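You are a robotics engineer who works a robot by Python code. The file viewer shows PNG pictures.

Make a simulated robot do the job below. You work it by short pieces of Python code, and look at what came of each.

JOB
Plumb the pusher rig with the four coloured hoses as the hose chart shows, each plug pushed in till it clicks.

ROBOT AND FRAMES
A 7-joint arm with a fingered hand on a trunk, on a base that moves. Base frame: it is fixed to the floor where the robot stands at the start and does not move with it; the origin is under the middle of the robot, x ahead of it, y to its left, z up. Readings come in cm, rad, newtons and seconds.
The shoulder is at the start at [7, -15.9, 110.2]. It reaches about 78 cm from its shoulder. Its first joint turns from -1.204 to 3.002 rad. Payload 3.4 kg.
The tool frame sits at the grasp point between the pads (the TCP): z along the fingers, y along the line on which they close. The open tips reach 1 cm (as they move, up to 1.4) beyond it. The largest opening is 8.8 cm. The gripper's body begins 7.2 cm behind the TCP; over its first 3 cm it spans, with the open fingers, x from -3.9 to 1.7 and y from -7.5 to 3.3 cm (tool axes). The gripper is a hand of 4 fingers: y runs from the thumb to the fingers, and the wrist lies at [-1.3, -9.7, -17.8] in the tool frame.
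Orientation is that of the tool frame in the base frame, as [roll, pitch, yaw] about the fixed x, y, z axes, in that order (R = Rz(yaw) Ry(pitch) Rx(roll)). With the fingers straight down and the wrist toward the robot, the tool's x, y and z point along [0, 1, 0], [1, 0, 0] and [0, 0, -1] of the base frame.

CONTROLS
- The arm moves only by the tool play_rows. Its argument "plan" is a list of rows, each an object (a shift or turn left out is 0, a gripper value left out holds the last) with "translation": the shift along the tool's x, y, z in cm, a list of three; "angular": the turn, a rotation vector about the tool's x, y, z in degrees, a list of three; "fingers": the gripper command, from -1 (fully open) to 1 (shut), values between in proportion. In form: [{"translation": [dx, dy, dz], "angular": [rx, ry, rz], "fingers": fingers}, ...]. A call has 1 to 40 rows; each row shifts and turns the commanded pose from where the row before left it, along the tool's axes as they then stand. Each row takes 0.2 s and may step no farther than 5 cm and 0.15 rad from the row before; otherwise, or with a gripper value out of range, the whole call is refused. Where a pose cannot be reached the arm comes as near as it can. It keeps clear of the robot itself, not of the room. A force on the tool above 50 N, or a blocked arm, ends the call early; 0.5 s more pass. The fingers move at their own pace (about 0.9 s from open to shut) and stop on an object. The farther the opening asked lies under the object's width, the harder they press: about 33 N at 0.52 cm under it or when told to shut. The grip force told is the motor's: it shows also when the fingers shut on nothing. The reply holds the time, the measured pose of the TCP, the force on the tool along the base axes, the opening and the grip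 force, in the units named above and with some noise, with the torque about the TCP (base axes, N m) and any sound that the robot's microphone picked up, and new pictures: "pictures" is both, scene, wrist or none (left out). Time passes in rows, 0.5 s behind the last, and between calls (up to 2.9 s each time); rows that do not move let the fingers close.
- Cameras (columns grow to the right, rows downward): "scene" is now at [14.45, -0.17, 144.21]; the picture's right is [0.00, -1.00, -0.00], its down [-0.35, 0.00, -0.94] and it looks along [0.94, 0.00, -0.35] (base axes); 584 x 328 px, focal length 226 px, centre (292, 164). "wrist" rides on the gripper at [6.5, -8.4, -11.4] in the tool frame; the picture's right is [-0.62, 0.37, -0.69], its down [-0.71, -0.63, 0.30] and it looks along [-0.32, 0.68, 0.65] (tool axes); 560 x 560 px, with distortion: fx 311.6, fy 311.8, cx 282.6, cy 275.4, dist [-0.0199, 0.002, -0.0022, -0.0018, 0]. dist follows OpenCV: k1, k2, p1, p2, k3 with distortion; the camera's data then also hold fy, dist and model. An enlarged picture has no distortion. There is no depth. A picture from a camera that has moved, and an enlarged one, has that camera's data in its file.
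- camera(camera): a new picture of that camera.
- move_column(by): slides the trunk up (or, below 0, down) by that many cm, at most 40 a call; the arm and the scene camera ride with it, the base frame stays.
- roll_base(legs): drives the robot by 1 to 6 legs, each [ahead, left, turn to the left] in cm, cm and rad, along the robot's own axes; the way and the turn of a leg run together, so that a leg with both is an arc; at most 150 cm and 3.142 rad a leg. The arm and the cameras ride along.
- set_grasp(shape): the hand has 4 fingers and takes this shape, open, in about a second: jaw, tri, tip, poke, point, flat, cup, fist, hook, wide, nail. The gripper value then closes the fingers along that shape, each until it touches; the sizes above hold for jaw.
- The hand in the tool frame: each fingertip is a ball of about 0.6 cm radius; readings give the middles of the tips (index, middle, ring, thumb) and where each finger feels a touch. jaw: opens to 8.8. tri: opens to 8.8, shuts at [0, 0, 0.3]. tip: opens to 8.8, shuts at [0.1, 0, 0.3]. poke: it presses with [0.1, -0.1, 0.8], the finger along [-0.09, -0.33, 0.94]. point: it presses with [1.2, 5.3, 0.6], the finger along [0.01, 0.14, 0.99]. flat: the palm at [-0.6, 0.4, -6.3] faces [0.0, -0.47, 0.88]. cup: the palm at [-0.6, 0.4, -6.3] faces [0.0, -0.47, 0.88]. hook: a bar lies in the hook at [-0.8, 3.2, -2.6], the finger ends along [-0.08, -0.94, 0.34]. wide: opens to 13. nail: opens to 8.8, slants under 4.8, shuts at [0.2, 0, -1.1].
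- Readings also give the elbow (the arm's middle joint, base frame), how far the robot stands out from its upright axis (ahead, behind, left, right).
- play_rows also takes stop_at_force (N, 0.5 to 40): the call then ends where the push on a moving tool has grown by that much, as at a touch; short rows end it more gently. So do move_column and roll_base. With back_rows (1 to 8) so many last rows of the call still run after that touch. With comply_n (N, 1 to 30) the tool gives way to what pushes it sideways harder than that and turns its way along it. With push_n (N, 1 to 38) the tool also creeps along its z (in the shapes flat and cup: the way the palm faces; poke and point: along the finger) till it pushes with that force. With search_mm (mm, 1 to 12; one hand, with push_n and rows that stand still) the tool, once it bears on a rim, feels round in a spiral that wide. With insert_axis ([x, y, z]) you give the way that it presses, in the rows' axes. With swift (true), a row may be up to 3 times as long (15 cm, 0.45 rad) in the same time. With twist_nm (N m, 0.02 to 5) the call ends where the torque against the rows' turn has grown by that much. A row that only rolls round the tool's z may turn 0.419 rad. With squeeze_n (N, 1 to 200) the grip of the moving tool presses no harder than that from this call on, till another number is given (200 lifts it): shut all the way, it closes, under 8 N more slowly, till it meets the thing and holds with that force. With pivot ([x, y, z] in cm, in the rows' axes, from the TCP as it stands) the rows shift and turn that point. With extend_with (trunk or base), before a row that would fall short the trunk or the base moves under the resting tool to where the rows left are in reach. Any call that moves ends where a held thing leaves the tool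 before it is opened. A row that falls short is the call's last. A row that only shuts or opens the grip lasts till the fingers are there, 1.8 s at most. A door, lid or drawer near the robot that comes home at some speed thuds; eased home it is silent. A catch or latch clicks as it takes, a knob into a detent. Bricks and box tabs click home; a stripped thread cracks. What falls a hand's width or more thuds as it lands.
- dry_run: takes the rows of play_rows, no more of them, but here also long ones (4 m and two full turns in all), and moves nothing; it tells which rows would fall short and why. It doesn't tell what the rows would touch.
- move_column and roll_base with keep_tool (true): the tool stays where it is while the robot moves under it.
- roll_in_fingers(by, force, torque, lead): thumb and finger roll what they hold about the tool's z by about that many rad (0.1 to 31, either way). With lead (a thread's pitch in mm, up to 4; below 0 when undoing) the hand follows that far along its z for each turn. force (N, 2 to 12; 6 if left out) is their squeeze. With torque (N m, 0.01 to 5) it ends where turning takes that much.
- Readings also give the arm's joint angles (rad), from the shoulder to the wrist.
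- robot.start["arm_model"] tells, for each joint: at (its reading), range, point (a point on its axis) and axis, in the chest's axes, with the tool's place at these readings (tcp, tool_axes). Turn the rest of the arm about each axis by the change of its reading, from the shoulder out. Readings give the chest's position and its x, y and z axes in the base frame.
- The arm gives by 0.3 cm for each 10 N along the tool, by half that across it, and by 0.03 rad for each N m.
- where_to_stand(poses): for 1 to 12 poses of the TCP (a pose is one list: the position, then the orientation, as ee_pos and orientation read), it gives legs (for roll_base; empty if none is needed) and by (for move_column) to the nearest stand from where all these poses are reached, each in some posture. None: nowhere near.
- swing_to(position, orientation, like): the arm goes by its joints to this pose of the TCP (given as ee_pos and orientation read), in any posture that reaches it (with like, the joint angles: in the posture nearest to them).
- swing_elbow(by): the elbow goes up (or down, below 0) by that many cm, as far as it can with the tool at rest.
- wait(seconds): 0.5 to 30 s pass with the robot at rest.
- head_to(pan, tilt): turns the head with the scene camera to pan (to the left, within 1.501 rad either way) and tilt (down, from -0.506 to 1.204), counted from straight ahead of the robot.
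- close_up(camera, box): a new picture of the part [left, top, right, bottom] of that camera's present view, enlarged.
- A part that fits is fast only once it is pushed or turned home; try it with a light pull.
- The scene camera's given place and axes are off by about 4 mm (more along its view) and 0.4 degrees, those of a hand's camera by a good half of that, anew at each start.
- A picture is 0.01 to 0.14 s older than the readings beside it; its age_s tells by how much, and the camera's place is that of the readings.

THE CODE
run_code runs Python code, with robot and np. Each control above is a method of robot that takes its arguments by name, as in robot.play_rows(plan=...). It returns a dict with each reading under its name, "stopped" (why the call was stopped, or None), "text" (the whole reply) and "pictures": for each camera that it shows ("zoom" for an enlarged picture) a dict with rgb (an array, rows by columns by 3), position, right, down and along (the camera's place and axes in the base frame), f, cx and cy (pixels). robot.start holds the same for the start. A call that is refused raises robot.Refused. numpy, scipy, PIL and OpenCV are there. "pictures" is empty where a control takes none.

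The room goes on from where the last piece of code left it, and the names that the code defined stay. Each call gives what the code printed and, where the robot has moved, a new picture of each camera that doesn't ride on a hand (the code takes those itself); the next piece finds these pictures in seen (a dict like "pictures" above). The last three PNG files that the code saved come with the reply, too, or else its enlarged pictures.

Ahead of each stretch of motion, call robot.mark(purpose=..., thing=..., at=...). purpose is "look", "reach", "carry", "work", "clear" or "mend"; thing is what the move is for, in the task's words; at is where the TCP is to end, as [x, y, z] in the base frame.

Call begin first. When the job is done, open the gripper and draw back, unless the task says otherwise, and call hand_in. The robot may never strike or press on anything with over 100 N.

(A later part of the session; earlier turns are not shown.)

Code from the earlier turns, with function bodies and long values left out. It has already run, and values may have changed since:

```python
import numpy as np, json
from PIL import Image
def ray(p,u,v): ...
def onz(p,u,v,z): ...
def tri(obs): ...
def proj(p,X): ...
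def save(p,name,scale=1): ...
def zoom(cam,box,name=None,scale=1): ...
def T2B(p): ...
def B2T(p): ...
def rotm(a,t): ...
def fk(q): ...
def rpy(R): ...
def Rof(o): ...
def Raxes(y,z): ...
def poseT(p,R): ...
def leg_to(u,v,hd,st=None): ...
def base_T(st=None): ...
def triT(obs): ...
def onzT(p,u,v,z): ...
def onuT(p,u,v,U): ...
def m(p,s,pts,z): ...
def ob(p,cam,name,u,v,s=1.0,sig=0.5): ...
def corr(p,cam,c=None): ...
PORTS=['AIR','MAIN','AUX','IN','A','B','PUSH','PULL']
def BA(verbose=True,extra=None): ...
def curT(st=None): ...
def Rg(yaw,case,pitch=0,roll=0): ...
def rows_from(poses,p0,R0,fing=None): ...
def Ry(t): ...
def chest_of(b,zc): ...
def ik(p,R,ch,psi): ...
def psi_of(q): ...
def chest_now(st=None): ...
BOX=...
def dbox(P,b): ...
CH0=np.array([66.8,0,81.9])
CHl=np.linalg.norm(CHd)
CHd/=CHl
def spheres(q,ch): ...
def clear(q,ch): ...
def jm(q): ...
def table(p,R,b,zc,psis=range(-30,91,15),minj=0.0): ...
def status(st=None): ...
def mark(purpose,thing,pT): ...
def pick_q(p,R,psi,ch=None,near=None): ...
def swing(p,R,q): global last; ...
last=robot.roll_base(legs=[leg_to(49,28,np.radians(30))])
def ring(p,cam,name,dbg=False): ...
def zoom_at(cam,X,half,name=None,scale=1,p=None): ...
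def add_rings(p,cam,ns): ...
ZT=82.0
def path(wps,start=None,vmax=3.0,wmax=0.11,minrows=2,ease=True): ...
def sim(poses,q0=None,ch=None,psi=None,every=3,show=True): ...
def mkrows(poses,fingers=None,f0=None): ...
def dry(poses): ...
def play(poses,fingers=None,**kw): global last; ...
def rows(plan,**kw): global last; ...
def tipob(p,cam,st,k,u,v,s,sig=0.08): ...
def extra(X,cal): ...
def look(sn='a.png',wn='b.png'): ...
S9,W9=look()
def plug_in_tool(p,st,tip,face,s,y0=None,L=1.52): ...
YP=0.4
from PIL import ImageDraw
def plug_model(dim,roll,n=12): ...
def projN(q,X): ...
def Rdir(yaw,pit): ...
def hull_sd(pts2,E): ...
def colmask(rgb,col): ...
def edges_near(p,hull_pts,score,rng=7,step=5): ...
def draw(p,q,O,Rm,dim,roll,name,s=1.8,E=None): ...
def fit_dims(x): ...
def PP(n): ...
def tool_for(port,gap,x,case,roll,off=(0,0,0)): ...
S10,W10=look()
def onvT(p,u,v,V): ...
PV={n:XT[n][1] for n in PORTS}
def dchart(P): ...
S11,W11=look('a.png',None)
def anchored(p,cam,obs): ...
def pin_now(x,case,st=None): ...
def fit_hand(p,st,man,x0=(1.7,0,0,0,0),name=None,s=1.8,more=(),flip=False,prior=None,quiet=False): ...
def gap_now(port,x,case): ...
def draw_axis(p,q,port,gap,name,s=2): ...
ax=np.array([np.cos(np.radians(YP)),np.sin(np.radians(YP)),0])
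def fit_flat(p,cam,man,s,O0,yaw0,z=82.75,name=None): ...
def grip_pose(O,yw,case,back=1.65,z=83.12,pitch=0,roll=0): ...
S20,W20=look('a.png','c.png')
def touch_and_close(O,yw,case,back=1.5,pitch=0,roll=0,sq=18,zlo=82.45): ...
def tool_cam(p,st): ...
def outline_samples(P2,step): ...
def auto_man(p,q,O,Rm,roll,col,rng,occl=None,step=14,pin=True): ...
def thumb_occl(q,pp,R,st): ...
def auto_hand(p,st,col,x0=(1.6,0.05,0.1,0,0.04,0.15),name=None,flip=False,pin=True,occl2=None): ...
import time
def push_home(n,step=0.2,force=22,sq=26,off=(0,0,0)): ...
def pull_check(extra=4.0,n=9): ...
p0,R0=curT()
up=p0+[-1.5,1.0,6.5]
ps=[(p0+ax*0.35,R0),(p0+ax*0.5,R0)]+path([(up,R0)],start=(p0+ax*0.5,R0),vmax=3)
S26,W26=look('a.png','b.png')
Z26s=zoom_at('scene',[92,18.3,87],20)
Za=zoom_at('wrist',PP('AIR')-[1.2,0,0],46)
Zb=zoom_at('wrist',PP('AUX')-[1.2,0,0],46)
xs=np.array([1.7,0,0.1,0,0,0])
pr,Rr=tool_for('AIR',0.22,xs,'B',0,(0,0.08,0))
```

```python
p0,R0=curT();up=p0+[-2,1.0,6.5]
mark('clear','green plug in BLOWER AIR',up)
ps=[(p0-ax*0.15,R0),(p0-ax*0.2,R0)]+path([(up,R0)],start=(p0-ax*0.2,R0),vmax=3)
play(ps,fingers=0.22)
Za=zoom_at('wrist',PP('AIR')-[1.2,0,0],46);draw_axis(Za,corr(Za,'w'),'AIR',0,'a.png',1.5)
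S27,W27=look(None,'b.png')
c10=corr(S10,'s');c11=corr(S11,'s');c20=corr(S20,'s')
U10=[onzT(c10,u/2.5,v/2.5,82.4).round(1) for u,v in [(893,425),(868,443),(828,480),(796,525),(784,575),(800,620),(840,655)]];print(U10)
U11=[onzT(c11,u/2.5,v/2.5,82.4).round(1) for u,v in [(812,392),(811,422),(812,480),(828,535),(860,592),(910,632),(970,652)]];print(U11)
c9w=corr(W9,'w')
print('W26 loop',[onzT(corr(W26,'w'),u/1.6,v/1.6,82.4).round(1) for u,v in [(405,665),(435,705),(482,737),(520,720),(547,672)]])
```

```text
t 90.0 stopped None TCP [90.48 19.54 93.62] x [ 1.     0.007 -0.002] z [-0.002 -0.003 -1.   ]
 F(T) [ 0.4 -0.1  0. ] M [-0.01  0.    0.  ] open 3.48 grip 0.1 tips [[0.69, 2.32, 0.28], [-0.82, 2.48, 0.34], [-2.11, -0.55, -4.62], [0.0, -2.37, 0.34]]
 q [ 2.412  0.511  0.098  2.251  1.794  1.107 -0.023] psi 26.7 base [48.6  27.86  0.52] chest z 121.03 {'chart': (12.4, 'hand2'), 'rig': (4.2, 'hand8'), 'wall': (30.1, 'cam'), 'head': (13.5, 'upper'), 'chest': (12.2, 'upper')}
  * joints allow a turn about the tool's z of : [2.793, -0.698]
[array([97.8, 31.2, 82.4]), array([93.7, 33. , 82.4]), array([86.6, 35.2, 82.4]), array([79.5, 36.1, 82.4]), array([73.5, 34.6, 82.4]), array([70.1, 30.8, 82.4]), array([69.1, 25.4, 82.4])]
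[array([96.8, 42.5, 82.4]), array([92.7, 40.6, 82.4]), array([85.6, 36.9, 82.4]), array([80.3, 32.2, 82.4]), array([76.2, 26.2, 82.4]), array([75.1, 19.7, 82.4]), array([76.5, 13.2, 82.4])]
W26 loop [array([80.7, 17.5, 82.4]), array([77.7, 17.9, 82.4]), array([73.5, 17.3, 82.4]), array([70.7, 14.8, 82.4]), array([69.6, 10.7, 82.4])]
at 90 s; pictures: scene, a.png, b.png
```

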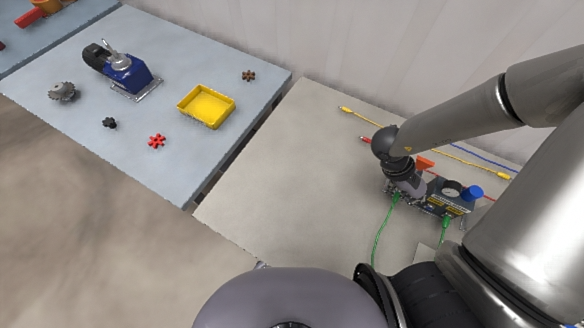

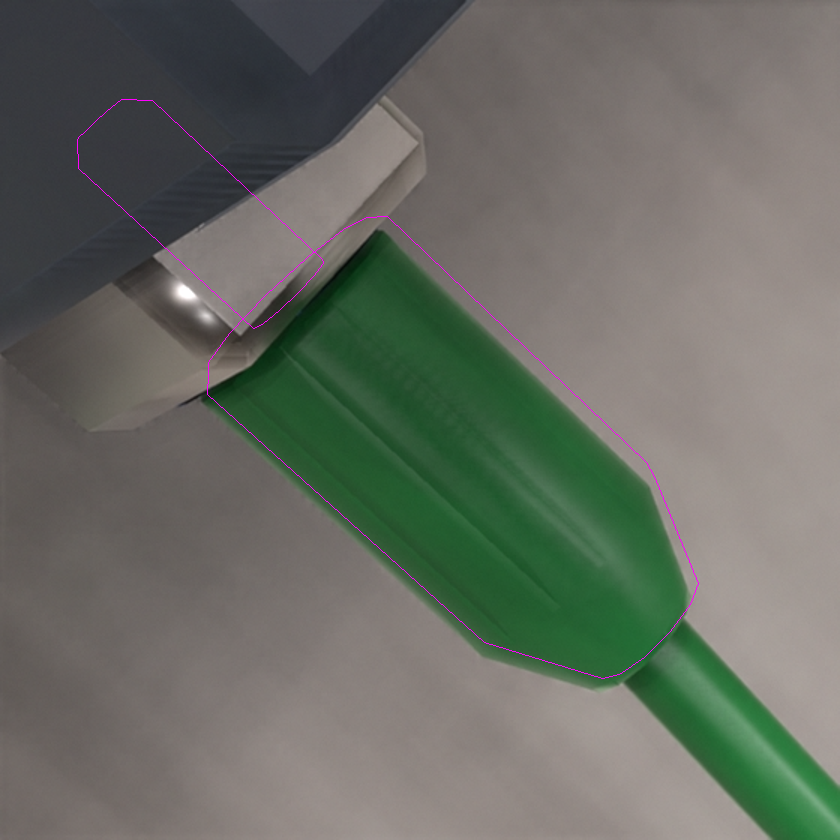

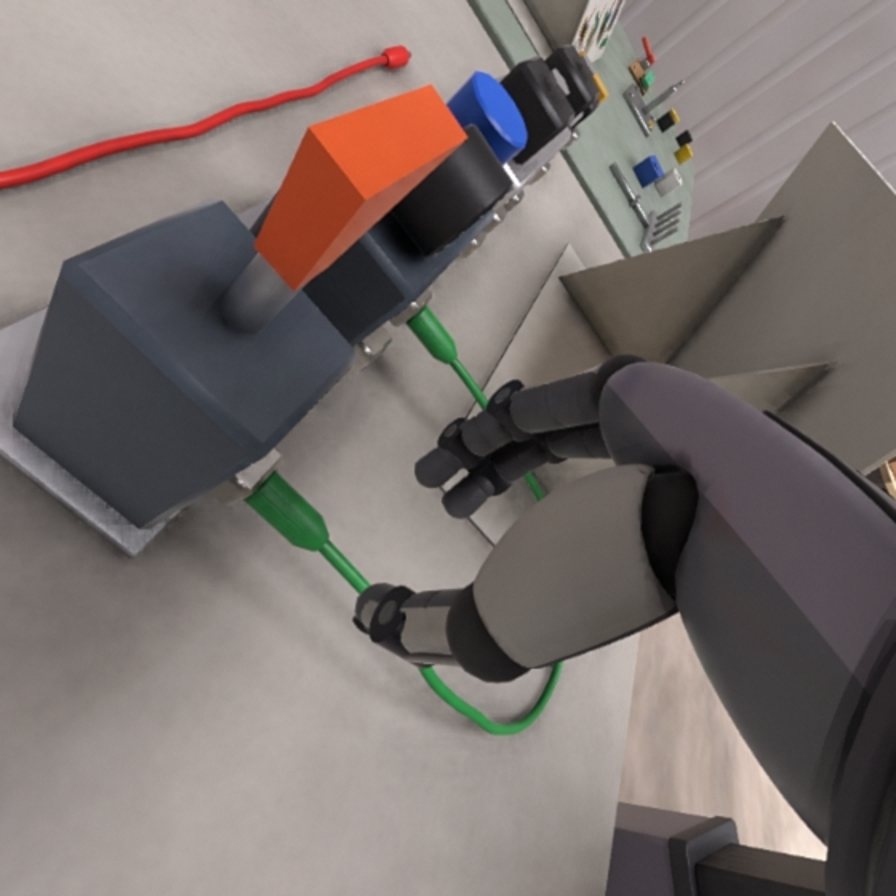

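```python
import shutil,os;print(shutil.which('gcc'),shutil.which('cc'),os.cpu_count())
try:
    import numba;print('numba')
except Exception as e: print(e)
try:
    import matplotlib;print('mpl')
except Exception as e: print(e)
SB=dict(BOX);SB['blower']=([95.7,15.8,81],[101.5,21.2,92.7]);SB['cylA']=([95.7,-26.6,81],[101.5,-22.3,90.9]);SB['cylB']=([95.7,-42.2,81],[101.5,-37.9,90.9]);SB['cyl']=([96.2,-38,83.5],[101,-26.5,89.3]);SB['rod']=([98,-47.5,86],[99.2,-42,87.4])
SB['nozzle']=([97.9,16.6,92],[99.1,20.2,99.8])
for n in PORTS: SB['boss'+n]=([94.2,PV[n]-1.1,85.8],[96,PV[n]+1.1,88.1])
SB['green_table']=([60,-160,70],[127,-54,84]);SB['wall']=([130,-200,0],[160,200,200])
def hose_sim(x0,grip,Lg=14.,mu=0.6,mp=12.,extra_boxes=(),rec=20,damp=4.0,pin0=None):
    """x0: nodes from held pin tip to free pin tip; grip(t)->(face,dir) for the held plug; batched over parameter sets"""
    Lg,mu,mp=[np.atleast_1d(np.array(a,float)) for a in (Lg,mu,mp)];B=max(len(Lg),len(mu),len(mp));Lg,mu,mp=[np.broadcast_to(a,(B,)) for a in (Lg,mu,mp)]
    x=np.broadcast_to(x0,(B,)+x0.shape[-2:]).copy();N=x.shape[1];v=np.zeros_like(x)
    l0=np.full(N-1,HL/(N-3));l0[0]=3.4;l0[-1]=3.4;l=l0[1]
    mass=np.full((B,N),l);mass[:,-2]=l/2+mp/2;mass[:,-1]=mp/2+1
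    rad=np.full(N,0.28);rad[-2:]=0.8;rad[:2]=0.8
    kb=(Lg**3*981/l)[:,None,None]*np.ones((1,N-2,1));kb[:,0]*=2;kb[:,-1]*=2
    dt=0.0007;ks=0.3*l/dt**2;bx=list(SB.values())+list(extra_boxes);LO=np.array([b[0] for b in bx],float);HI=np.array([b[1] for b in bx],float)
    T,fg=grip;out=[];ts=[];nst=int(T/dt);nC=np.array([CHd[2],0,-CHd[0]])
    for it in range(nst+1):
        if it%8==0:
            f0,d0=fg(it*dt);f1,d1=fg((it+8)*dt)
            mid=0.5*(x[:,1:]+x[:,:-1])
        a=(it%8)/8;fc=f0+(f1-f0)*a;dr=d0+(d1-d0)*a
        x[:,0]=fc;x[:,1]=fc-3.4*dr;v[:,:2]=0
        e=x[:,1:]-x[:,:-1];L=np.sqrt((e*e).sum(-1,keepdims=True));t=e/L
        fs=ks*(L-l0[None,:,None])*t+0.1*l/dt*((v[:,1:]-v[:,:-1])*t).sum(-1,keepdims=True)*t
        dv=(v[:,1:]-v[:,:-1])/L;dv[:,0]=dv[:,1]
        c=kb*((t[:,1:]-t[:,:-1]))+np.minimum(kb*0.02,0.03*l**3/dt)*(dv[:,1:]-dv[:,:-1]);g=np.zeros_like(e);g[:,1:]+=c;g[:,:-1]-=c;g=(g-t*(g*t).sum(-1,keepdims=True))/L+fs
        F=np.zeros_like(x);F[:,:-1]+=g;F[:,1:]-=g
        v+=dt*(F/mass[...,None]-damp*v);v[...,2]-=981*dt
        if it%4==0:
            # nearest obstacle per node (sampled along the hose by a fat radius)
            D=x[:,:,None,:]-np.clip(x[:,:,None,:],LO,HI);dd=np.sqrt((D*D).sum(-1));k=dd.argmin(-1)[...,None];dist=np.take_along_axis(dd,k,2)[...,0];nb=np.take_along_axis(D,k[...,None],2)[:,:,0]/np.maximum(dist,1e-6)[...,None];dist=dist-0.35
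            Q=x-CH0;C=CH0+np.clip(Q@CHd,0,CHl)[...,None]*CHd;C[...,1]=np.clip(x[...,1],-34.5,7.5);cands=[(x-C,0.5)]
            for gv in (-26.9,-0.9):
                # gusset: triangle in a plane of constant v
                a_=np.array([84.8,82.]);b_=np.array([78.6,102.5]);ed=(b_-a_)/np.linalg.norm(b_-a_);nn=np.array([ed[1],-ed[0]]);p2=x[...,[0,2]];s=np.clip((p2-a_)@ed,0,21.4);o=np.minimum((p2-a_)@nn,0);o=np.where(Q@nC>0,o,0);c2=a_+s[...,None]*ed+o[...,None]*nn
                cands.append((x-np.stack([c2[...,0],np.full(c2.shape[:2],gv),c2[...,1]],-1),1.2))
            for Dv,th in cands:
                dn=np.sqrt((Dv*Dv).sum(-1));m_=dn-th<dist;nb=np.where(m_[...,None],Dv/np.maximum(dn,1e-6)[...,None],nb);dist=np.where(m_,dn-th,dist)
            xr=x.copy()
        for nrm,gap in ((np.array([0,0,1.]),x[...,2]-ZT-rad),(nb,dist+((x-xr)*nb).sum(-1)-rad)):
            vn=(v*nrm).sum(-1);j=np.maximum(0,-np.where(gap>0,gap,0.05*gap)/dt-vn);vt=v-vn[...,None]*nrm;sp=np.sqrt((vt*vt).sum(-1))+1e-9
            v+=j[...,None]*nrm-vt*np.minimum(1,mu[:,None]*j/sp)[...,None]
        x+=dt*v
        if it%int(0.2/dt)==0: out.append(x.copy());ts.append(it*dt)
    out.append(x.copy());return np.array(out)
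HL=52.0;NH=22
def straight(face0,face1,bow=0.0):
    d=np.array(face1,float)-face0;d/=np.linalg.norm(d);a=np.array(face0)+3.4*d;b=np.array(face1)-3.4*d;s=np.linspace(0,1,NH+1)[:,None]
    P_=np.vstack([face0,a+(b-a)*s+np.sin(np.pi*s)*np.array([bow,0,0]),face1]);P_[:,2]=82.3;P_[[0,1,-2,-1],2]=82.8;return P_
def grip_from(poses,case,holds=(),back=1.7,dtrow=0.2,tail=1.0):
    sg=1 if case=='B' else -1;Fs=np.array([p+sg*back*R[:,0]+0.2*R[:,2] for p,R in poses]);Ds=np.array([sg*R[:,0] for p,R in poses]);t=np.arange(len(poses))*dtrow
    def f(tt):
        fc=np.array([np.interp(tt,t,Fs[:,k]) for k in range(3)]);d=np.array([np.interp(tt,t,Ds[:,k]) for k in range(3)]);return fc,d/np.linalg.norm(d)
    return t[-1]+tail,f
def endpose(x):
    d=x[...,-1,:]-x[...,-2,:];return np.concatenate([(x[...,-1,:]+x[...,-2,:])/2,np.degrees(np.arctan2(d[...,1],d[...,0]))[...,None],np.degrees(np.arcsin(d[...,2]/np.linalg.norm(d,axis=-1)))[...,None]],-1).round(0)
s0=(np.array([98.4,53.9,83.15]),Rg(83.5,'B'))
P1=path([(s0[0]+[0,0,6],Rg(83.5,'B')),([92,57.5,107],Rg(80,'B',20)),([87.5,59,121],Rg(75,'B',38))],start=s0)
P2=path([([82,47,103],Rg(45,'B',15)),([83.5,30,93],Rg(10,'B',2,3)),([85.5,17,90.6],Rg(YP,'B',-3,9))],start=P1[-1],vmax=3.2)
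P3=path([([87.6,8.5,88.4],Rg(YP,'B',-4,16)),([89.8,4.5,87.3],Rg(0,'B',-5,18))],start=P2[-1],vmax=2.6)
seq=[s0]+P1+[P1[-1]]*4+P2+[P2[-1]]*4+P3
i1=len(P1)+4;i2=i1+len(P2)+4
import itertools
par=np.array(list(itertools.product([10,14,18,23],[0.15,0.35,0.7],[4,12,30])))
t0=time.time();out=hose_sim(straight([98.6,55.5,82.8],[91.3,-1.9,82.8],-1),grip_from(seq,'B'),*par.T);print(time.time()-t0)
print('seen: (89.6,25.7,-82) (95.7,32.1,-24) (94.3,41.5,28)')
for k,pp in enumerate(par): print(pp,endpose(out[i1,k])[[0,1,3]],endpose(out[i2,k])[[0,1,3]],endpose(out[-1,k])[[0,1,3]],'min u',out[i2,k,:,0].min().round(0))
```

```text
None None 2
No module named 'numba'
No module named 'matplotlib'
24.916098833084106
seen: (89.6,25.7,-82) (95.7,32.1,-24) (94.3,41.5,28)
[10.    0.15  4.  ] [ 92.  29. -76.] [110.  31.  31.] [107.  36.  21.] min u 76.0
[10.    0.15 12.  ] [ 91.  28. -78.] [107.  26. -33.] [107.  31.   0.] min u 75.0
[10.    0.15 30.  ] [ 91.  27. -79.] [ 95.  29. -43.] [96. 30. -6.] min u 70.0
[10.    0.35  4.  ] [ 92.  27. -78.] [103.  40. -12.] [101.  43.  29.] min u 74.0
[10.    0.35 12.  ] [ 91.  26. -79.] [ 96.  29. -52.] [ 97.  30. -13.] min u 72.0
[10.    0.35 30.  ] [ 91.  24. -81.] [ 91.  24. -81.] [ 92.  25. -29.] min u 72.0
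[10.   0.7  4. ] [ 91.  26. -79.] [ 98.  29. -58.] [100.  32. -17.] min u 74.0
[10.   0.7 12. ] [ 91.  24. -80.] [ 91.  24. -94.] [ 92.  25. -47.] min u 75.0
[10.   0.7 30. ] [ 91.  22. -82.] [ 91.  22. -90.] [ 91.  22. -71.] min u 74.0
[14.    0.15  4.  ] [ 91.  24. -78.] [101.  14.  24.] [101.  14.  24.] min u 71.0
[14.    0.15 12.  ] [ 91.  24. -78.] [99. 14. 20.] [99. 14. 20.] min u 70.0
[14.    0.15 30.  ] [ 91.  23. -79.] [96. 12. 51.] [96. 12. 47.] min u 70.0
[14.    0.35  4.  ] [ 91.  23. -78.] [ 94.  22. -64.] [86. 48. 59.] min u 70.0
[14.    0.35 12.  ] [ 91.  22. -78.] [ 94.  23. -60.] [94. 43. 36.] min u 70.0
[14.    0.35 30.  ] [ 91.  22. -80.] [ 96.  27. -42.] [96. 28. -7.] min u 70.0
[14.   0.7  4. ] [ 91.  22. -78.] [101.  40.  -7.] [97. 46. 40.] min u 73.0
[14.   0.7 12. ] [ 91.  21. -79.] [ 98.  28. -41.] [99. 30. -8.] min u 72.0
[14.   0.7 30. ] [ 91.  20. -81.] [ 91.  20. -79.] [ 92.  21. -32.] min u 71.0
[18.    0.15  4.  ] [ 88.  20. -81.] [91.  1.  0.] [91.  1.  0.] min u 65.0
[18.    0.15 12.  ] [ 89.  20. -80.] [ 89.  -0. -11.] [88.  1. -0.] min u 65.0
[18.    0.15 30.  ] [ 90.  20. -79.] [ 91.  -1. -10.] [91.  1.  2.] min u 66.0
[18.    0.35  4.  ] [ 90.  20. -79.] [ 91.  -1. -11.] [ 91.  -1. -11.] min u 66.0
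[18.    0.35 12.  ] [ 90.  20. -79.] [ 93.  -1. -13.] [ 93.  -1. -13.] min u 67.0
[18.    0.35 30.  ] [ 90.  20. -79.] [95. 12. 42.] [95. 12. 46.] min u 69.0
[18.   0.7  4. ] [ 90.  20. -78.] [ 93.  19. -26.] [80. 47. 68.] min u 66.0
[18.   0.7 12. ] [ 90.  19. -79.] [ 92.  20. -30.] [90. 39. 32.] min u 66.0
[18.   0.7 30. ] [ 91.  19. -80.] [ 91.  20. -41.] [94. 29. -3.] min u 66.0
[23.    0.15  4.  ] [ 85.  19. -88.] [72.  1. -9.] [72.  1. -4.] min u 57.0
[23.    0.15 12.  ] [ 86.  19. -85.] [77.  1. -0.] [77.  1.  0.] min u 59.0
[23.    0.15 30.  ] [ 88.  19. -82.] [84.  1.  6.] [84.  1.  5.] min u 62.0
[23.    0.35  4.  ] [ 87.  18. -83.] [81.  1.  6.] [81.  1.  5.] min u 61.0
[23.    0.35 12.  ] [ 88.  19. -81.] [86.  1.  6.] [86.  1.  5.] min u 63.0
[23.    0.35 30.  ] [ 89.  19. -80.] [ 89.  -0. -12.] [ 89.  -0. -11.] min u 65.0
[23.   0.7  4. ] [ 88.  18. -81.] [ 89.  -1. -15.] [ 89.  -0. -15.] min u 65.0
[23.   0.7 12. ] [ 89.  18. -79.] [ 91.  -1. -15.] [ 91.  -1. -15.] min u 66.0
[23.   0.7 30. ] [ 90.  18. -79.] [89. 18. 24.] [61. 40. 82.] min u 64.0
at 90 s; pictures: none, as the robot has not moved
```

```python
PAR=np.array(list(itertools.product([11,13,16],[0.35,0.7],[5,12])))
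def plot(sets,name,frames=(-1,)):
    sc=6.0;W=int(130*sc);Ht=int(75*sc);Hs=int(45*sc);im=Image.new('RGB',(W*len(sets),Ht+Hs),'white');d=ImageDraw.Draw(im)
    cols=['red','green','blue','orange','purple','brown','magenta','teal','olive','navy','gray','black']
    for j,X in enumerate(sets):
        top=lambda p:(j*W+(70-p[1])*sc,(132-p[0])*sc);side=lambda p:(j*W+(70-p[1])*sc,Ht+(125-p[2])*sc)
        def rect(lo,hi,f,c):
            a,b=f(lo),f(hi);d.rectangle([min(a[0],b[0]),min(a[1],b[1]),max(a[0],b[0]),max(a[1],b[1])],outline=c)
        rect([59,-51.4,80],[126.6,68,82],top,'gray');rect([59,-51.4,80],[126.6,68,82],side,'gray');rect([66.8,-34.5,82],[81.8,7.5,108],top,'gray')
        for gv in (-26.9,-0.9): d.line([top([67,gv]),top([84.8,gv])],fill='gray')
        for k,b in SB.items():
            if k not in('wall','green_table'): rect(b[0],b[1],top,'black');rect(b[0],b[1],side,'black')
        for k,x in enumerate(X):
            for f in (top,side):
                d.line([f(p) for p in x],fill=cols[k%12],width=1);d.line([f(x[-2]),f(x[-1])],fill=cols[k%12],width=6)
    im.save(name)
def trial(x0,s0,wps,case,par=PAR,vmax=3.0,**kw):
    ps=[s0]+path(wps,start=s0,vmax=vmax);out=hose_sim(x0,grip_from(ps,case,tail=1.5),*par.T,**kw)
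    print(len(ps),'rows');print(endpose(out[-1]).tolist());return out,ps
xr0=straight([110,34.7,82.8],[110.2,-23.6,82.8],-1)
sR=(np.array([110,33.2,83]),Rg(90,'B'))
xn=np.array([1.7,0.0,0.15,0,np.radians(3),0])
wA=[(sR[0]+[0,0,6],Rg(90,'B')),([109,17,108],Rg(85,'B',10,10)),([103,-5,114],Rg(70,'B',10,20)),([92,-10,107],Rg(50,'B',0,25)),([89.5,-10,95],Rg(25,'B',0,25)),tool_for('A',2.8,xn,'B',22),tool_for('A',0,xn,'B',22)]
oA,psA=trial(xr0,sR,wA,'B')
plot([oA[14],oA[20]],'a.png');plot([oA[25],oA[-1]],'b.png');print(len(oA))
```

```text
35 rows
[[123.0, -24.0, 83.0, -41.0, 2.0], [115.0, -19.0, 83.0, -61.0, 2.0], [113.0, -23.0, 83.0, -73.0, 0.0], [110.0, -21.0, 83.0, -103.0, 6.0], [120.0, -32.0, 83.0, -36.0, 3.0], [122.0, -33.0, 83.0, -33.0, 2.0], [119.0, -13.0, 83.0, -37.0, 3.0], [116.0, -19.0, 83.0, -59.0, 2.0], [118.0, -42.0, 83.0, -34.0, -20.0], [121.0, -30.0, 83.0, -29.0, 3.0], [119.0, -25.0, 84.0, 7.0, -27.0], [117.0, -25.0, 84.0, -44.0, -26.0]]
43
at 90 s; pictures: a.png, b.png
```

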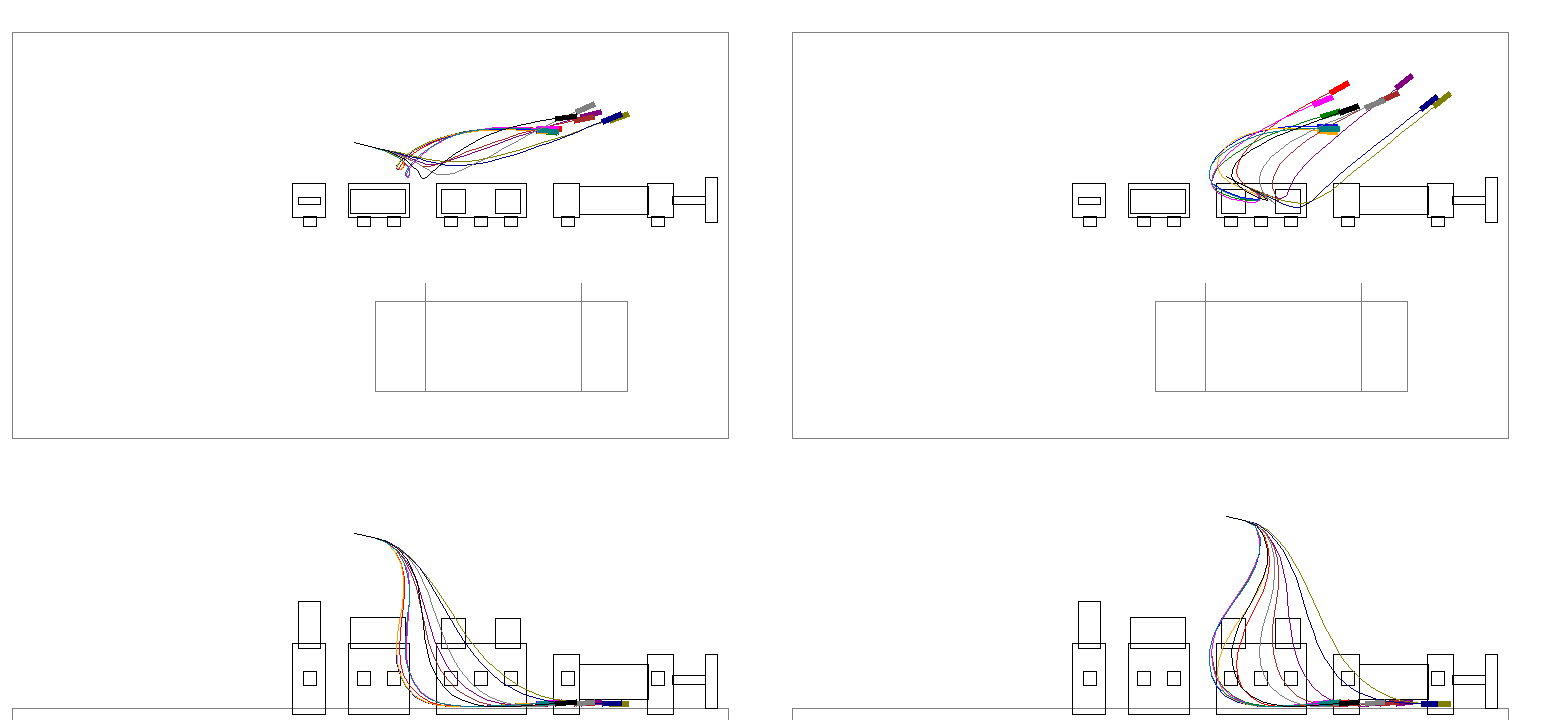

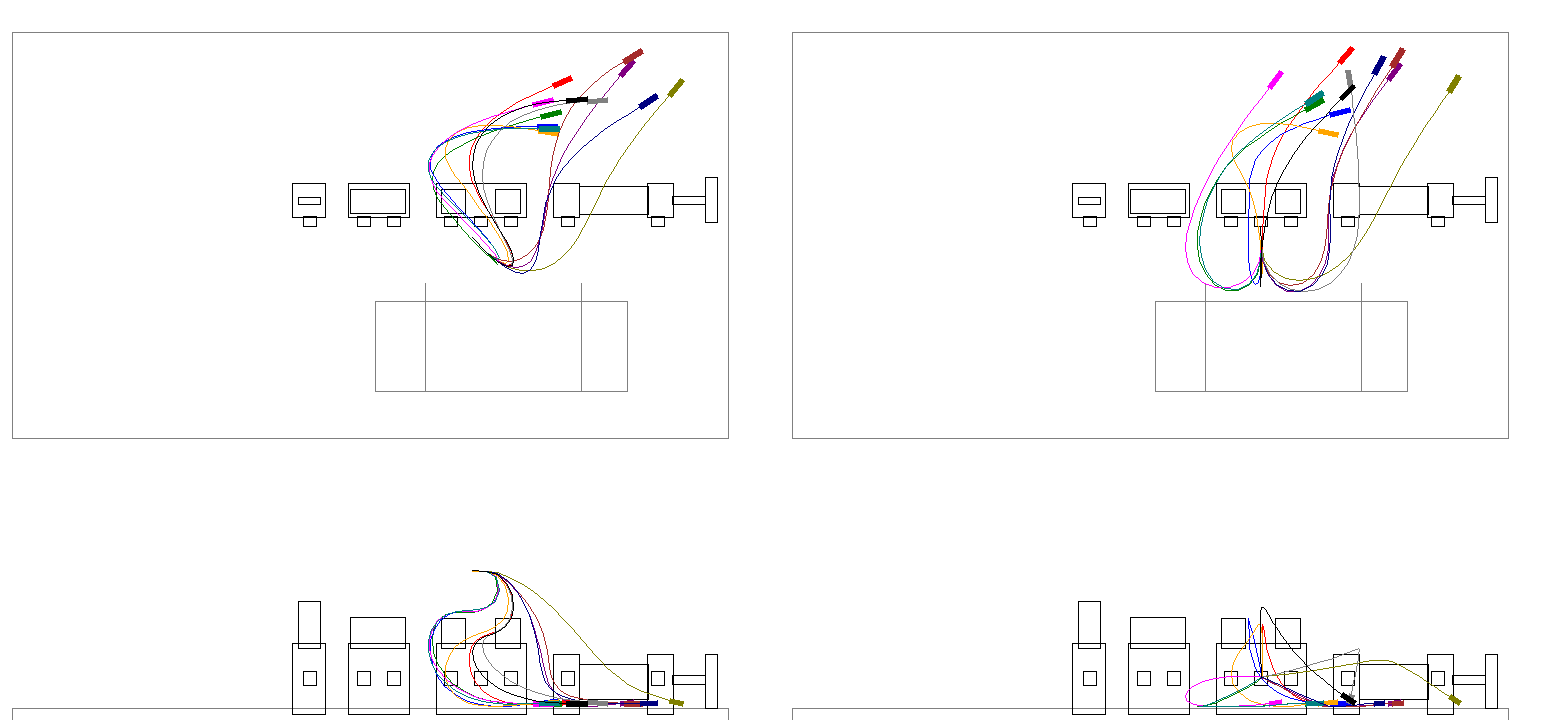

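```python
xr1=straight([110.2,-23.6,82.8],[110,34.7,82.8],-1)
sRR=(np.array([110.2,-22,83]),Rg(-90,'A'))
wB=[(sRR[0]+[0,0,6],Rg(-90,'A')),([108,-30,102],Rg(-80,'A')),([97,-41,104],Rg(-45,'A')),([89.5,-42,96],Rg(-15,'A')),tool_for('PULL',2.8,xn,'A',0),tool_for('PULL',0,xn,'A',0)]
oB,psB=trial(xr1,sRR,wB,'A');print(len(oB))
plot([oB[12],oB[17]],'a.png');plot([oB[21],oB[-1]],'b.png')
```

```text
24 rows
[[109.0, 1.0, 83.0, 77.0, 0.0], [108.0, 2.0, 83.0, 79.0, 0.0], [108.0, 2.0, 83.0, 79.0, 0.0], [108.0, 5.0, 83.0, 80.0, 0.0], [116.0, -5.0, 83.0, 46.0, 3.0], [112.0, 0.0, 83.0, 69.0, 2.0], [108.0, 2.0, 83.0, 79.0, -3.0], [108.0, 2.0, 83.0, 80.0, -2.0], [117.0, -11.0, 83.0, 26.0, 3.0], [117.0, -7.0, 83.0, 40.0, 3.0], [116.0, -2.0, 83.0, 54.0, -7.0], [114.0, -0.0, 83.0, 63.0, 0.0]]
32
at 90 s; pictures: a.png, b.png
```

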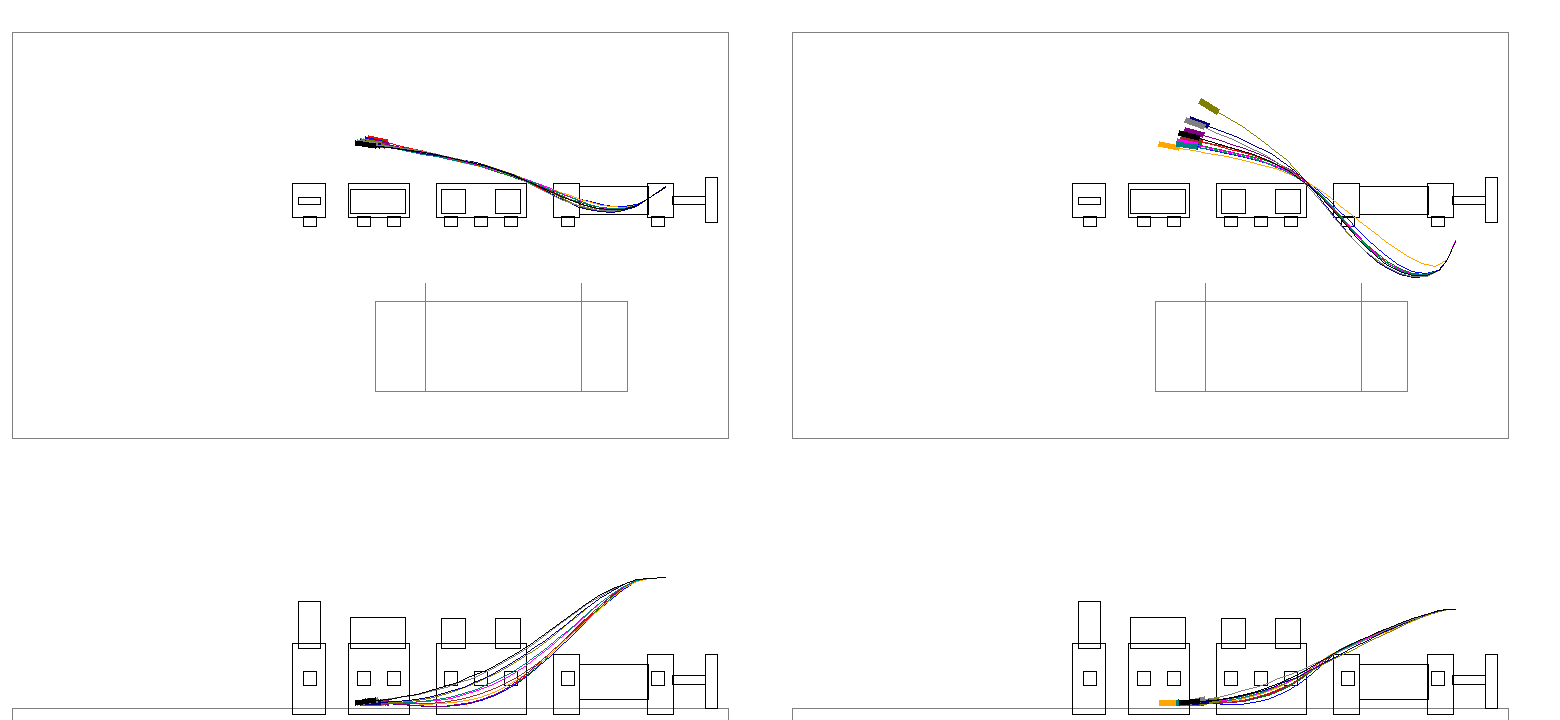

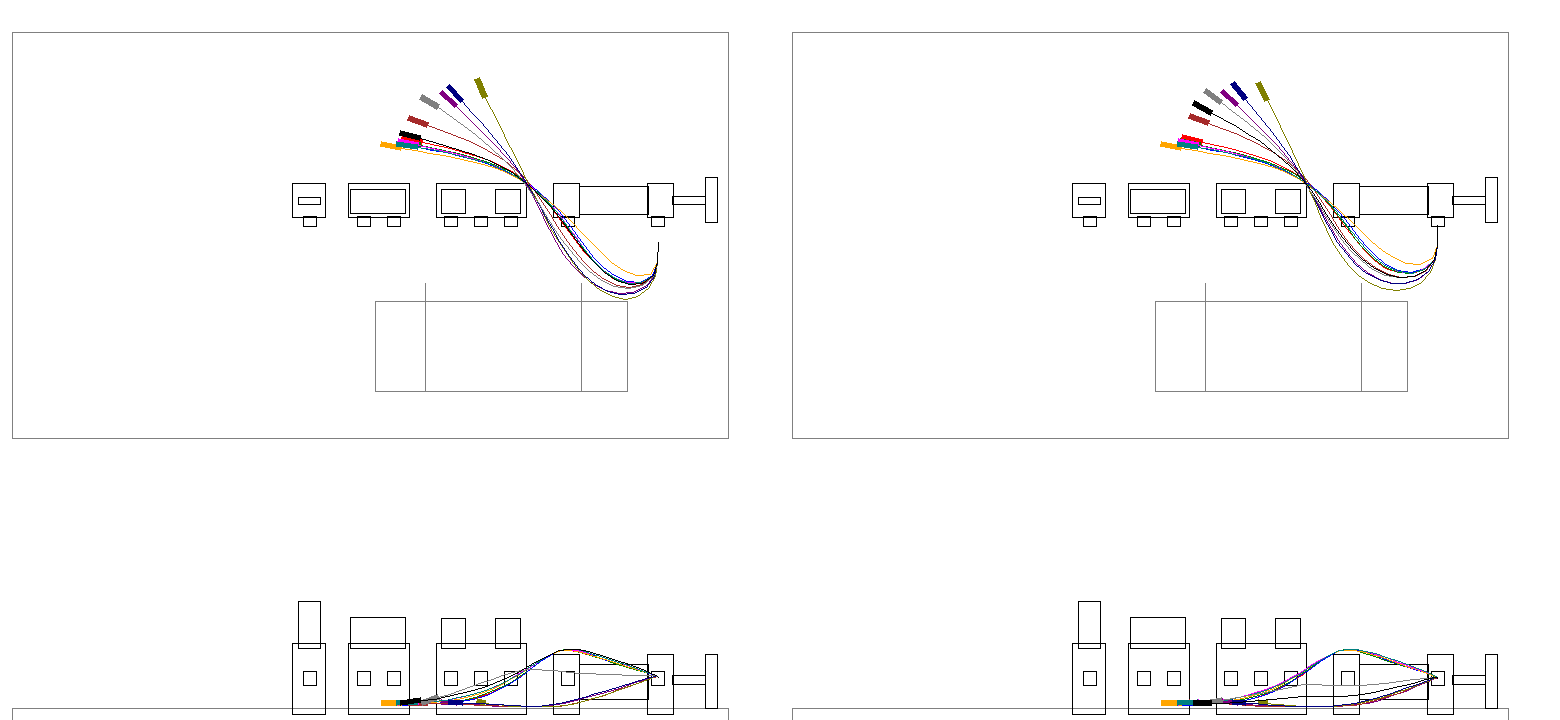

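```python
GREEN=[]
for n in ('AIR','AUX'):
    v=PV[n];GREEN+=[([90.7,v-0.7,86.2],[94.2,v+0.7,87.7]),([85,v-0.1,85.9],[90.7,v+0.1,86.5]),([80,v-0.1,84.4],[85,v+0.1,85.2]),([74,v-0.1,82],[80,v+0.1,83.4])]
w1=[(sR[0]+[0,0,6],Rg(90,'B')),([106,43,108],Rg(88,'B',20)),([98,50,126],Rg(80,'B',38)),([84,48,130],Rg(60,'B',38)),([84,34,116],Rg(30,'B',20,5)),([88,14,101],Rg(5,'B',5,15)),([89.5,-4,94],Rg(0,'B',0,20)),tool_for('A',2.8,xn,'B',22),tool_for('A',0,xn,'B',22)]
o1,ps1=trial(xr0,sR,w1,'B',extra_boxes=GREEN);print(len(o1))
plot([o1[16],o1[22]],'a.png');plot([o1[28],o1[35]],'b.png');plot([o1[42],o1[-1]],'c.png')
```

```text
50 rows
[[90.0, 39.0, 83.0, 79.0, 4.0], [97.0, 36.0, 83.0, 49.0, 2.0], [97.0, 33.0, 83.0, 15.0, 3.0], [98.0, 29.0, 83.0, 3.0, 2.0], [88.0, 39.0, 83.0, 84.0, 4.0], [94.0, 38.0, 83.0, 75.0, 2.0], [92.0, 38.0, 83.0, 32.0, 4.0], [96.0, 38.0, 83.0, 63.0, 2.0], [85.0, 42.0, 83.0, 86.0, 0.0], [90.0, 39.0, 83.0, 75.0, 4.0], [88.0, 41.0, 83.0, 79.0, -6.0], [95.0, 37.0, 83.0, 66.0, 3.0]]
58
at 90 s; pictures: a.png, b.png, c.png
```

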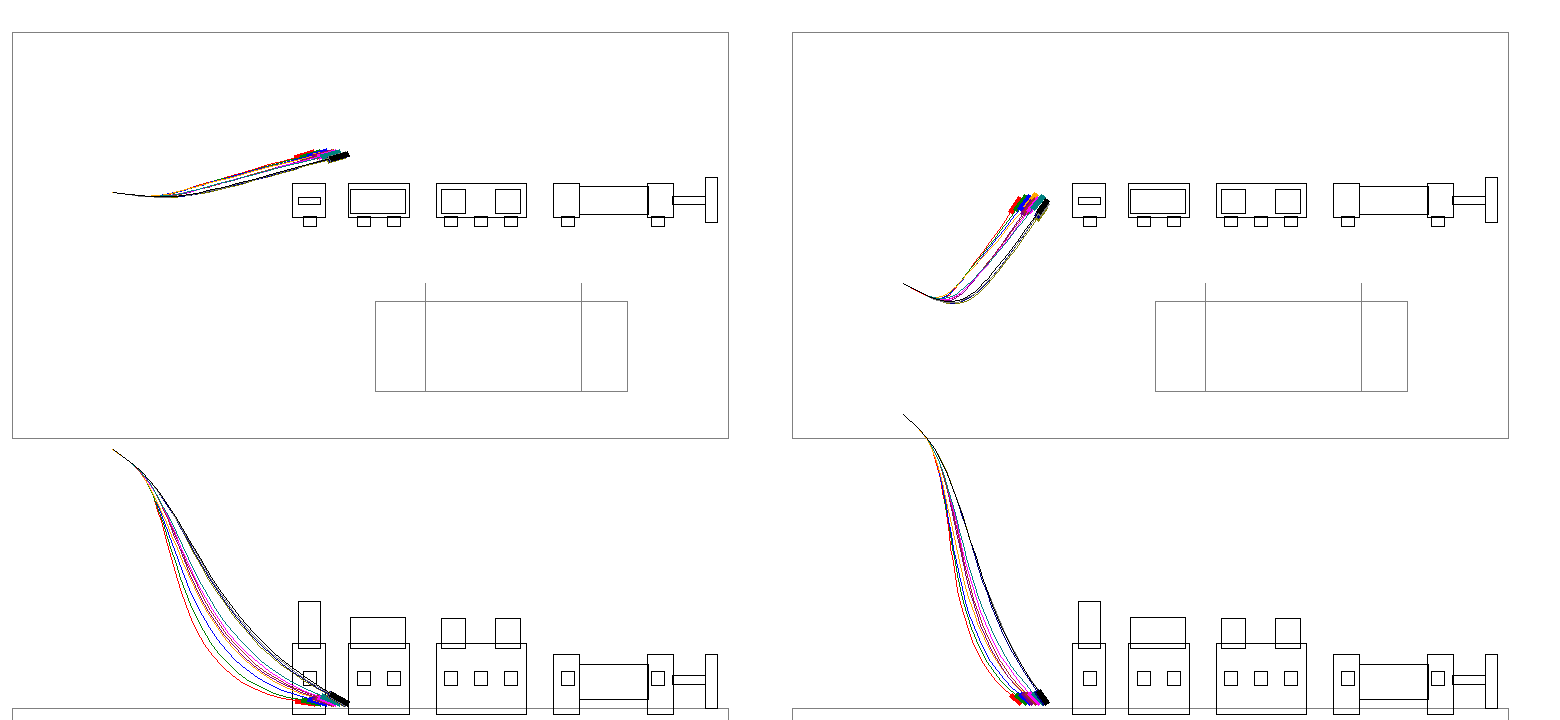

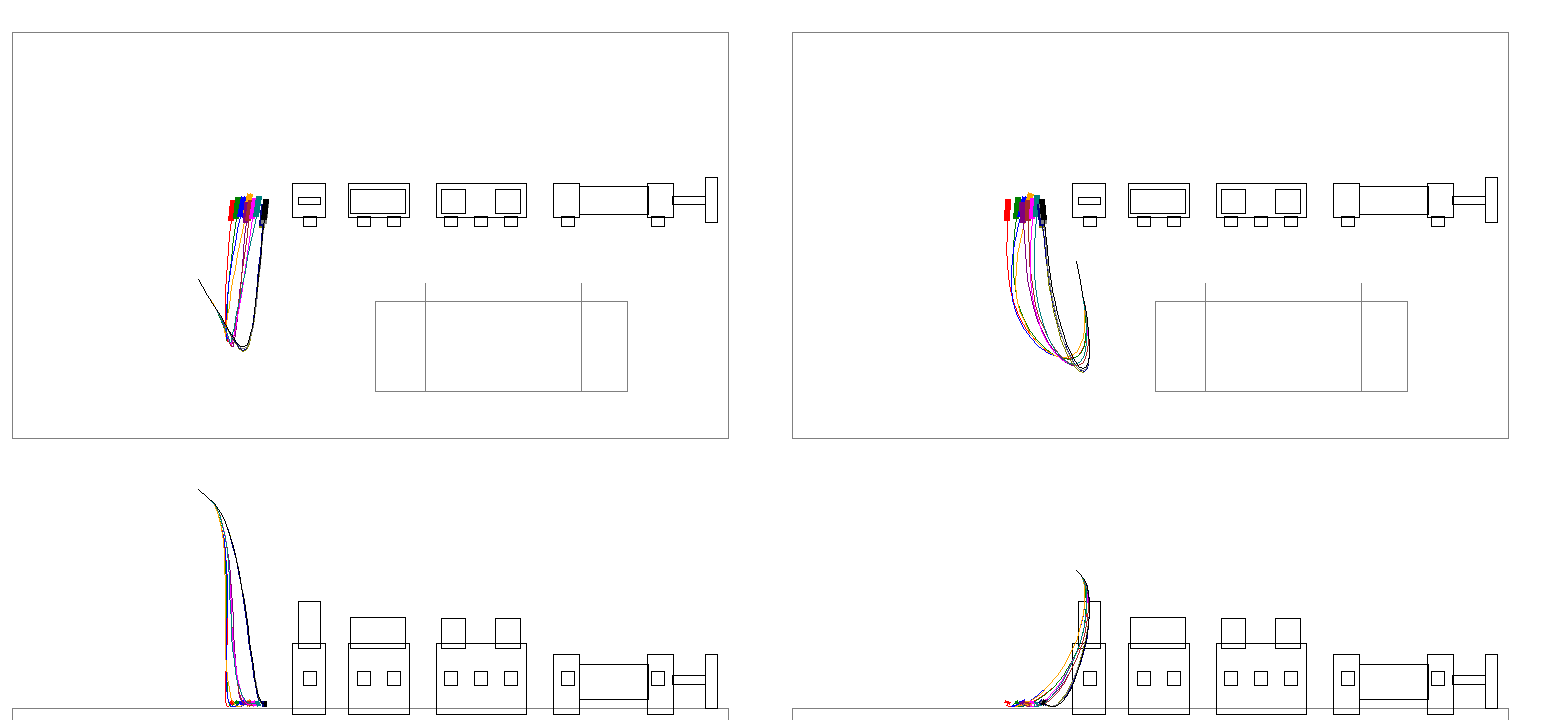

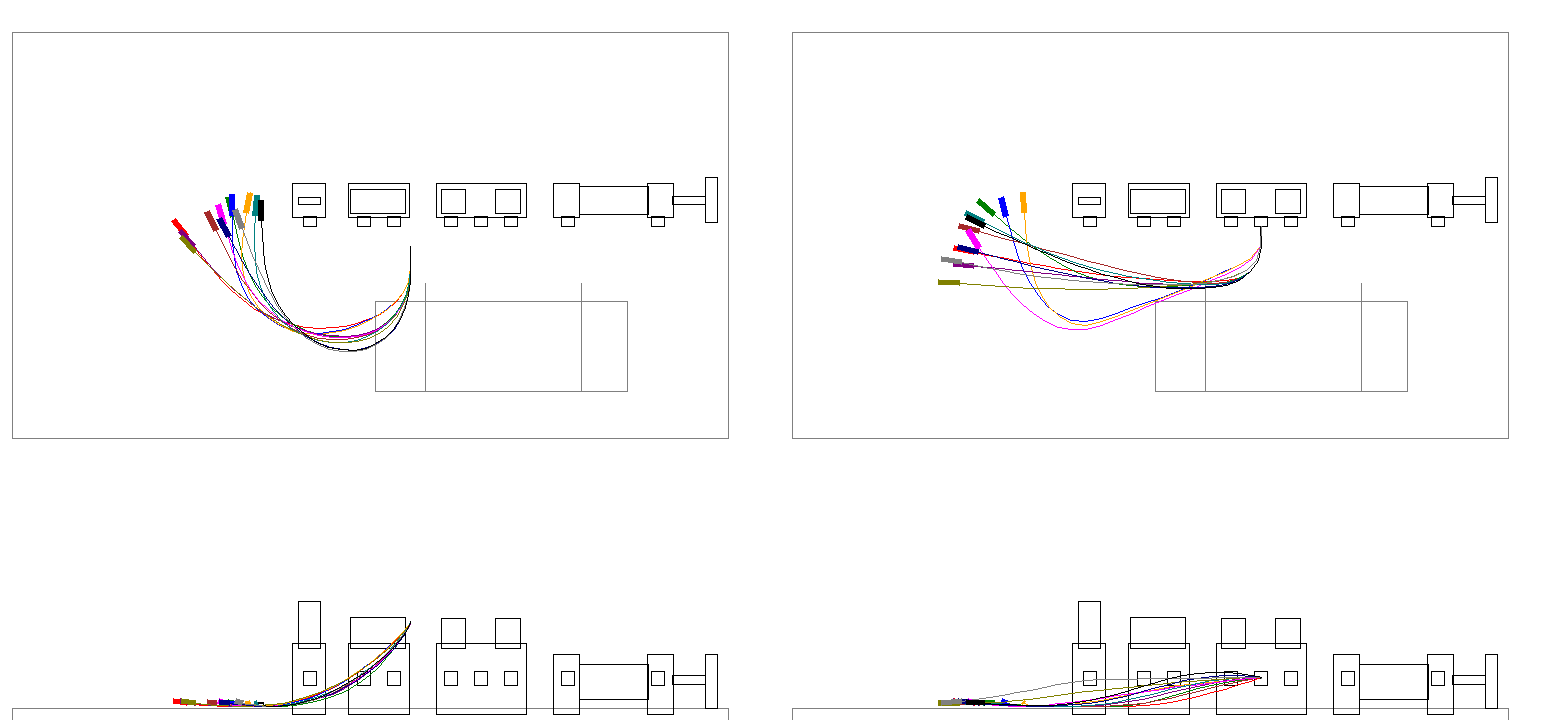

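```python
import inspect
def hose_sim2(x0,grip,fixed,Lg,mu,gj,extra_boxes=(),damp=4.0,tw0=0.0):
    """held plug at node 0, other plug fixed (face,dir); gj = GJ/EI; grip gives (face,dir,up)"""
    B=len(Lg);x=np.broadcast_to(x0,(B,)+x0.shape[-2:]).copy();N=x.shape[1];v=np.zeros_like(x)
    l0=np.full(N-1,HL/(N-3));l0[0]=3.4;l0[-1]=3.4;l=l0[1];rad=np.full(N,0.28)
    kb=(Lg**3*981/l)[:,None,None]*np.ones((1,N-2,1));kb[:,0]*=2;kb[:,-1]*=2;GJ=gj*Lg**3*981
    dt=0.0007;ks=0.3*l/dt**2;bx=list(SB.values())+list(extra_boxes);LO=np.array([b[0] for b in bx],float);HI=np.array([b[1] for b in bx],float)
    T,fg=grip;out=[];nst=int(T/dt);nC=np.array([CHd[2],0,-CHd[0]]);tw=np.full(B,tw0);prev=None;tws=[]
    for it in range(nst+1):
        if it%8==0: f0,d0,u0=fg(it*dt);f1,d1,_=fg((it+8)*dt)
        a=(it%8)/8;fc=f0+(f1-f0)*a;dr=d0+(d1-d0)*a
        x[:,0]=fc;x[:,1]=fc-3.4*dr;v[:,:2]=0;x[:,-1]=fixed[0];x[:,-2]=fixed[0]-3.4*fixed[1];v[:,-2:]=0
        e=x[:,1:]-x[:,:-1];L=np.sqrt((e*e).sum(-1,keepdims=True));t=e/L
        cr=np.cross(t[:,:-1],t[:,1:]);cs=(t[:,:-1]*t[:,1:]).sum(-1,keepdims=True)
        if it%8==0:
            n=np.broadcast_to(u0,(B,3)).copy()
            for i in range(N-2): n=n-(t[:,i]+t[:,i+1])*((n*t[:,i+1]).sum(-1,keepdims=True)/(1+cs[:,i]))
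            ang=np.arctan2((np.cross(n,[0,0,1.])*t[:,-1]).sum(-1),n[:,2])
            if prev is not None: tw+=(ang-prev+np.pi)%(2*np.pi)-np.pi
            prev=ang
        fs=ks*(L-l0[None,:,None])*t+0.1*l/dt*((v[:,1:]-v[:,:-1])*t).sum(-1,keepdims=True)*t
        dv=(v[:,1:]-v[:,:-1])/L;dv[:,0]=dv[:,1]
        c=kb*((t[:,1:]-t[:,:-1]))+np.minimum(kb*0.02,0.03*l**3/dt)*(dv[:,1:]-dv[:,:-1]);g=np.zeros_like(e);g[:,1:]+=c;g[:,:-1]-=c;g=(g-t*(g*t).sum(-1,keepdims=True))/L+fs
        k2=(GJ*tw/HL)[:,None,None]*cr/(1+cs);g[:,1:]+=k2/L[:,1:];g[:,:-1]+=k2/L[:,:-1]
        F=np.zeros_like(x);F[:,:-1]+=g;F[:,1:]-=g
        v+=dt*(F/l-damp*v);v[...,2]-=981*dt
        if it%4==0:
            D=x[:,:,None,:]-np.clip(x[:,:,None,:],LO,HI);dd=np.sqrt((D*D).sum(-1));k=dd.argmin(-1)[...,None];dist=np.take_along_axis(dd,k,2)[...,0];nb=np.take_along_axis(D,k[...,None],2)[:,:,0]/np.maximum(dist,1e-6)[...,None];dist=dist-0.35
            Q=x-CH0;C=CH0+np.clip(Q@CHd,0,CHl)[...,None]*CHd;C[...,1]=np.clip(x[...,1],-34.5,7.5);cands=[(x-C,0.9)]
            for gv in (-26.9,-0.9):
                a_=np.array([84.8,82.]);b_=np.array([78.6,102.5]);ed=(b_-a_)/np.linalg.norm(b_-a_);nn=np.array([ed[1],-ed[0]]);p2=x[...,[0,2]];s=np.clip((p2-a_)@ed,0,21.4);o=np.minimum((p2-a_)@nn,0);o=np.where(Q@nC>0,o,0);c2=a_+s[...,None]*ed+o[...,None]*nn
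                cands.append((x-np.stack([c2[...,0],np.full(c2.shape[:2],gv),c2[...,1]],-1),1.2))
            for Dv,th in cands:
                dn=np.sqrt((Dv*Dv).sum(-1));m_=dn-th<dist;nb=np.where(m_[...,None],Dv/np.maximum(dn,1e-6)[...,None],nb);dist=np.where(m_,dn-th,dist)
            xr=x.copy()
        for nrm,gap in ((np.array([0,0,1.]),x[...,2]-ZT-rad),(nb,dist+((x-xr)*nb).sum(-1)-rad)):
            vn=(v*nrm).sum(-1);j=np.maximum(0,-np.where(gap>0,gap,0.05*gap)/dt-vn);vt=v-vn[...,None]*nrm;sp=np.sqrt((vt*vt).sum(-1))+1e-9
            v+=j[...,None]*nrm-vt*np.minimum(1,mu[:,None]*j/sp)[...,None]
        x+=dt*v
        if it%int(0.2/dt)==0: out.append(x.copy());tws.append(tw.copy())
    out.append(x.copy());print('twist deg',np.degrees(tw).round(0));return np.array(out)
def grip3(poses,case,back=1.7,tail=1.5):
    T,f=grip_from(poses,case,back=back,tail=tail);Us=np.array([-R[:,2] for p,R in poses]);t=np.arange(len(poses))*0.2
    def g(tt):
        fc,d=f(tt);u=np.array([np.interp(tt,t,Us[:,k]) for k in range(3)]);u-=d*(u@d);return fc,d,u/np.linalg.norm(u)
    return T,g
xe=o1[-1,5][::-1].copy();d=xe[0]-xe[1];yw=np.degrees(np.arctan2(d[1],d[0]));s2=(xe[0]-1.7*d/np.linalg.norm(d)+[0,0,0.2],Rg(yw,'B'));print(s2[0],yw)
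PAR2=np.array(list(itertools.product([11,14],[0.5],[0.0,0.3,0.8])))
w2=[(s2[0]+[0,-1,6],Rg(yw,'B')),([91,22,110],Rg(55,'B',15,10)),([91,-8,120],Rg(20,'B',20,20)),([91,-36,108],Rg(0,'B',5,20)),([89.5,-42,95],Rg(0,'B',0,15)),tool_for('PULL',2.8,xn,'B',10),tool_for('PULL',0,xn,'B',10)]
ps2=[s2]+path(w2,start=s2);o2=hose_sim2(xe,grip3(ps2,'B'),(PP('A'),ax),*PAR2.T,extra_boxes=GREEN);print(len(o2))
plot([o2[15],o2[22]],'a.png');plot([o2[29],o2[-1]],'b.png')
```

```text
[93.81967939 38.41874964 83.07040146] 75.04223730598382
twist deg [-344. -319. -304. -328. -325. -319.]
51
at 90 s; pictures: a.png, b.png
```

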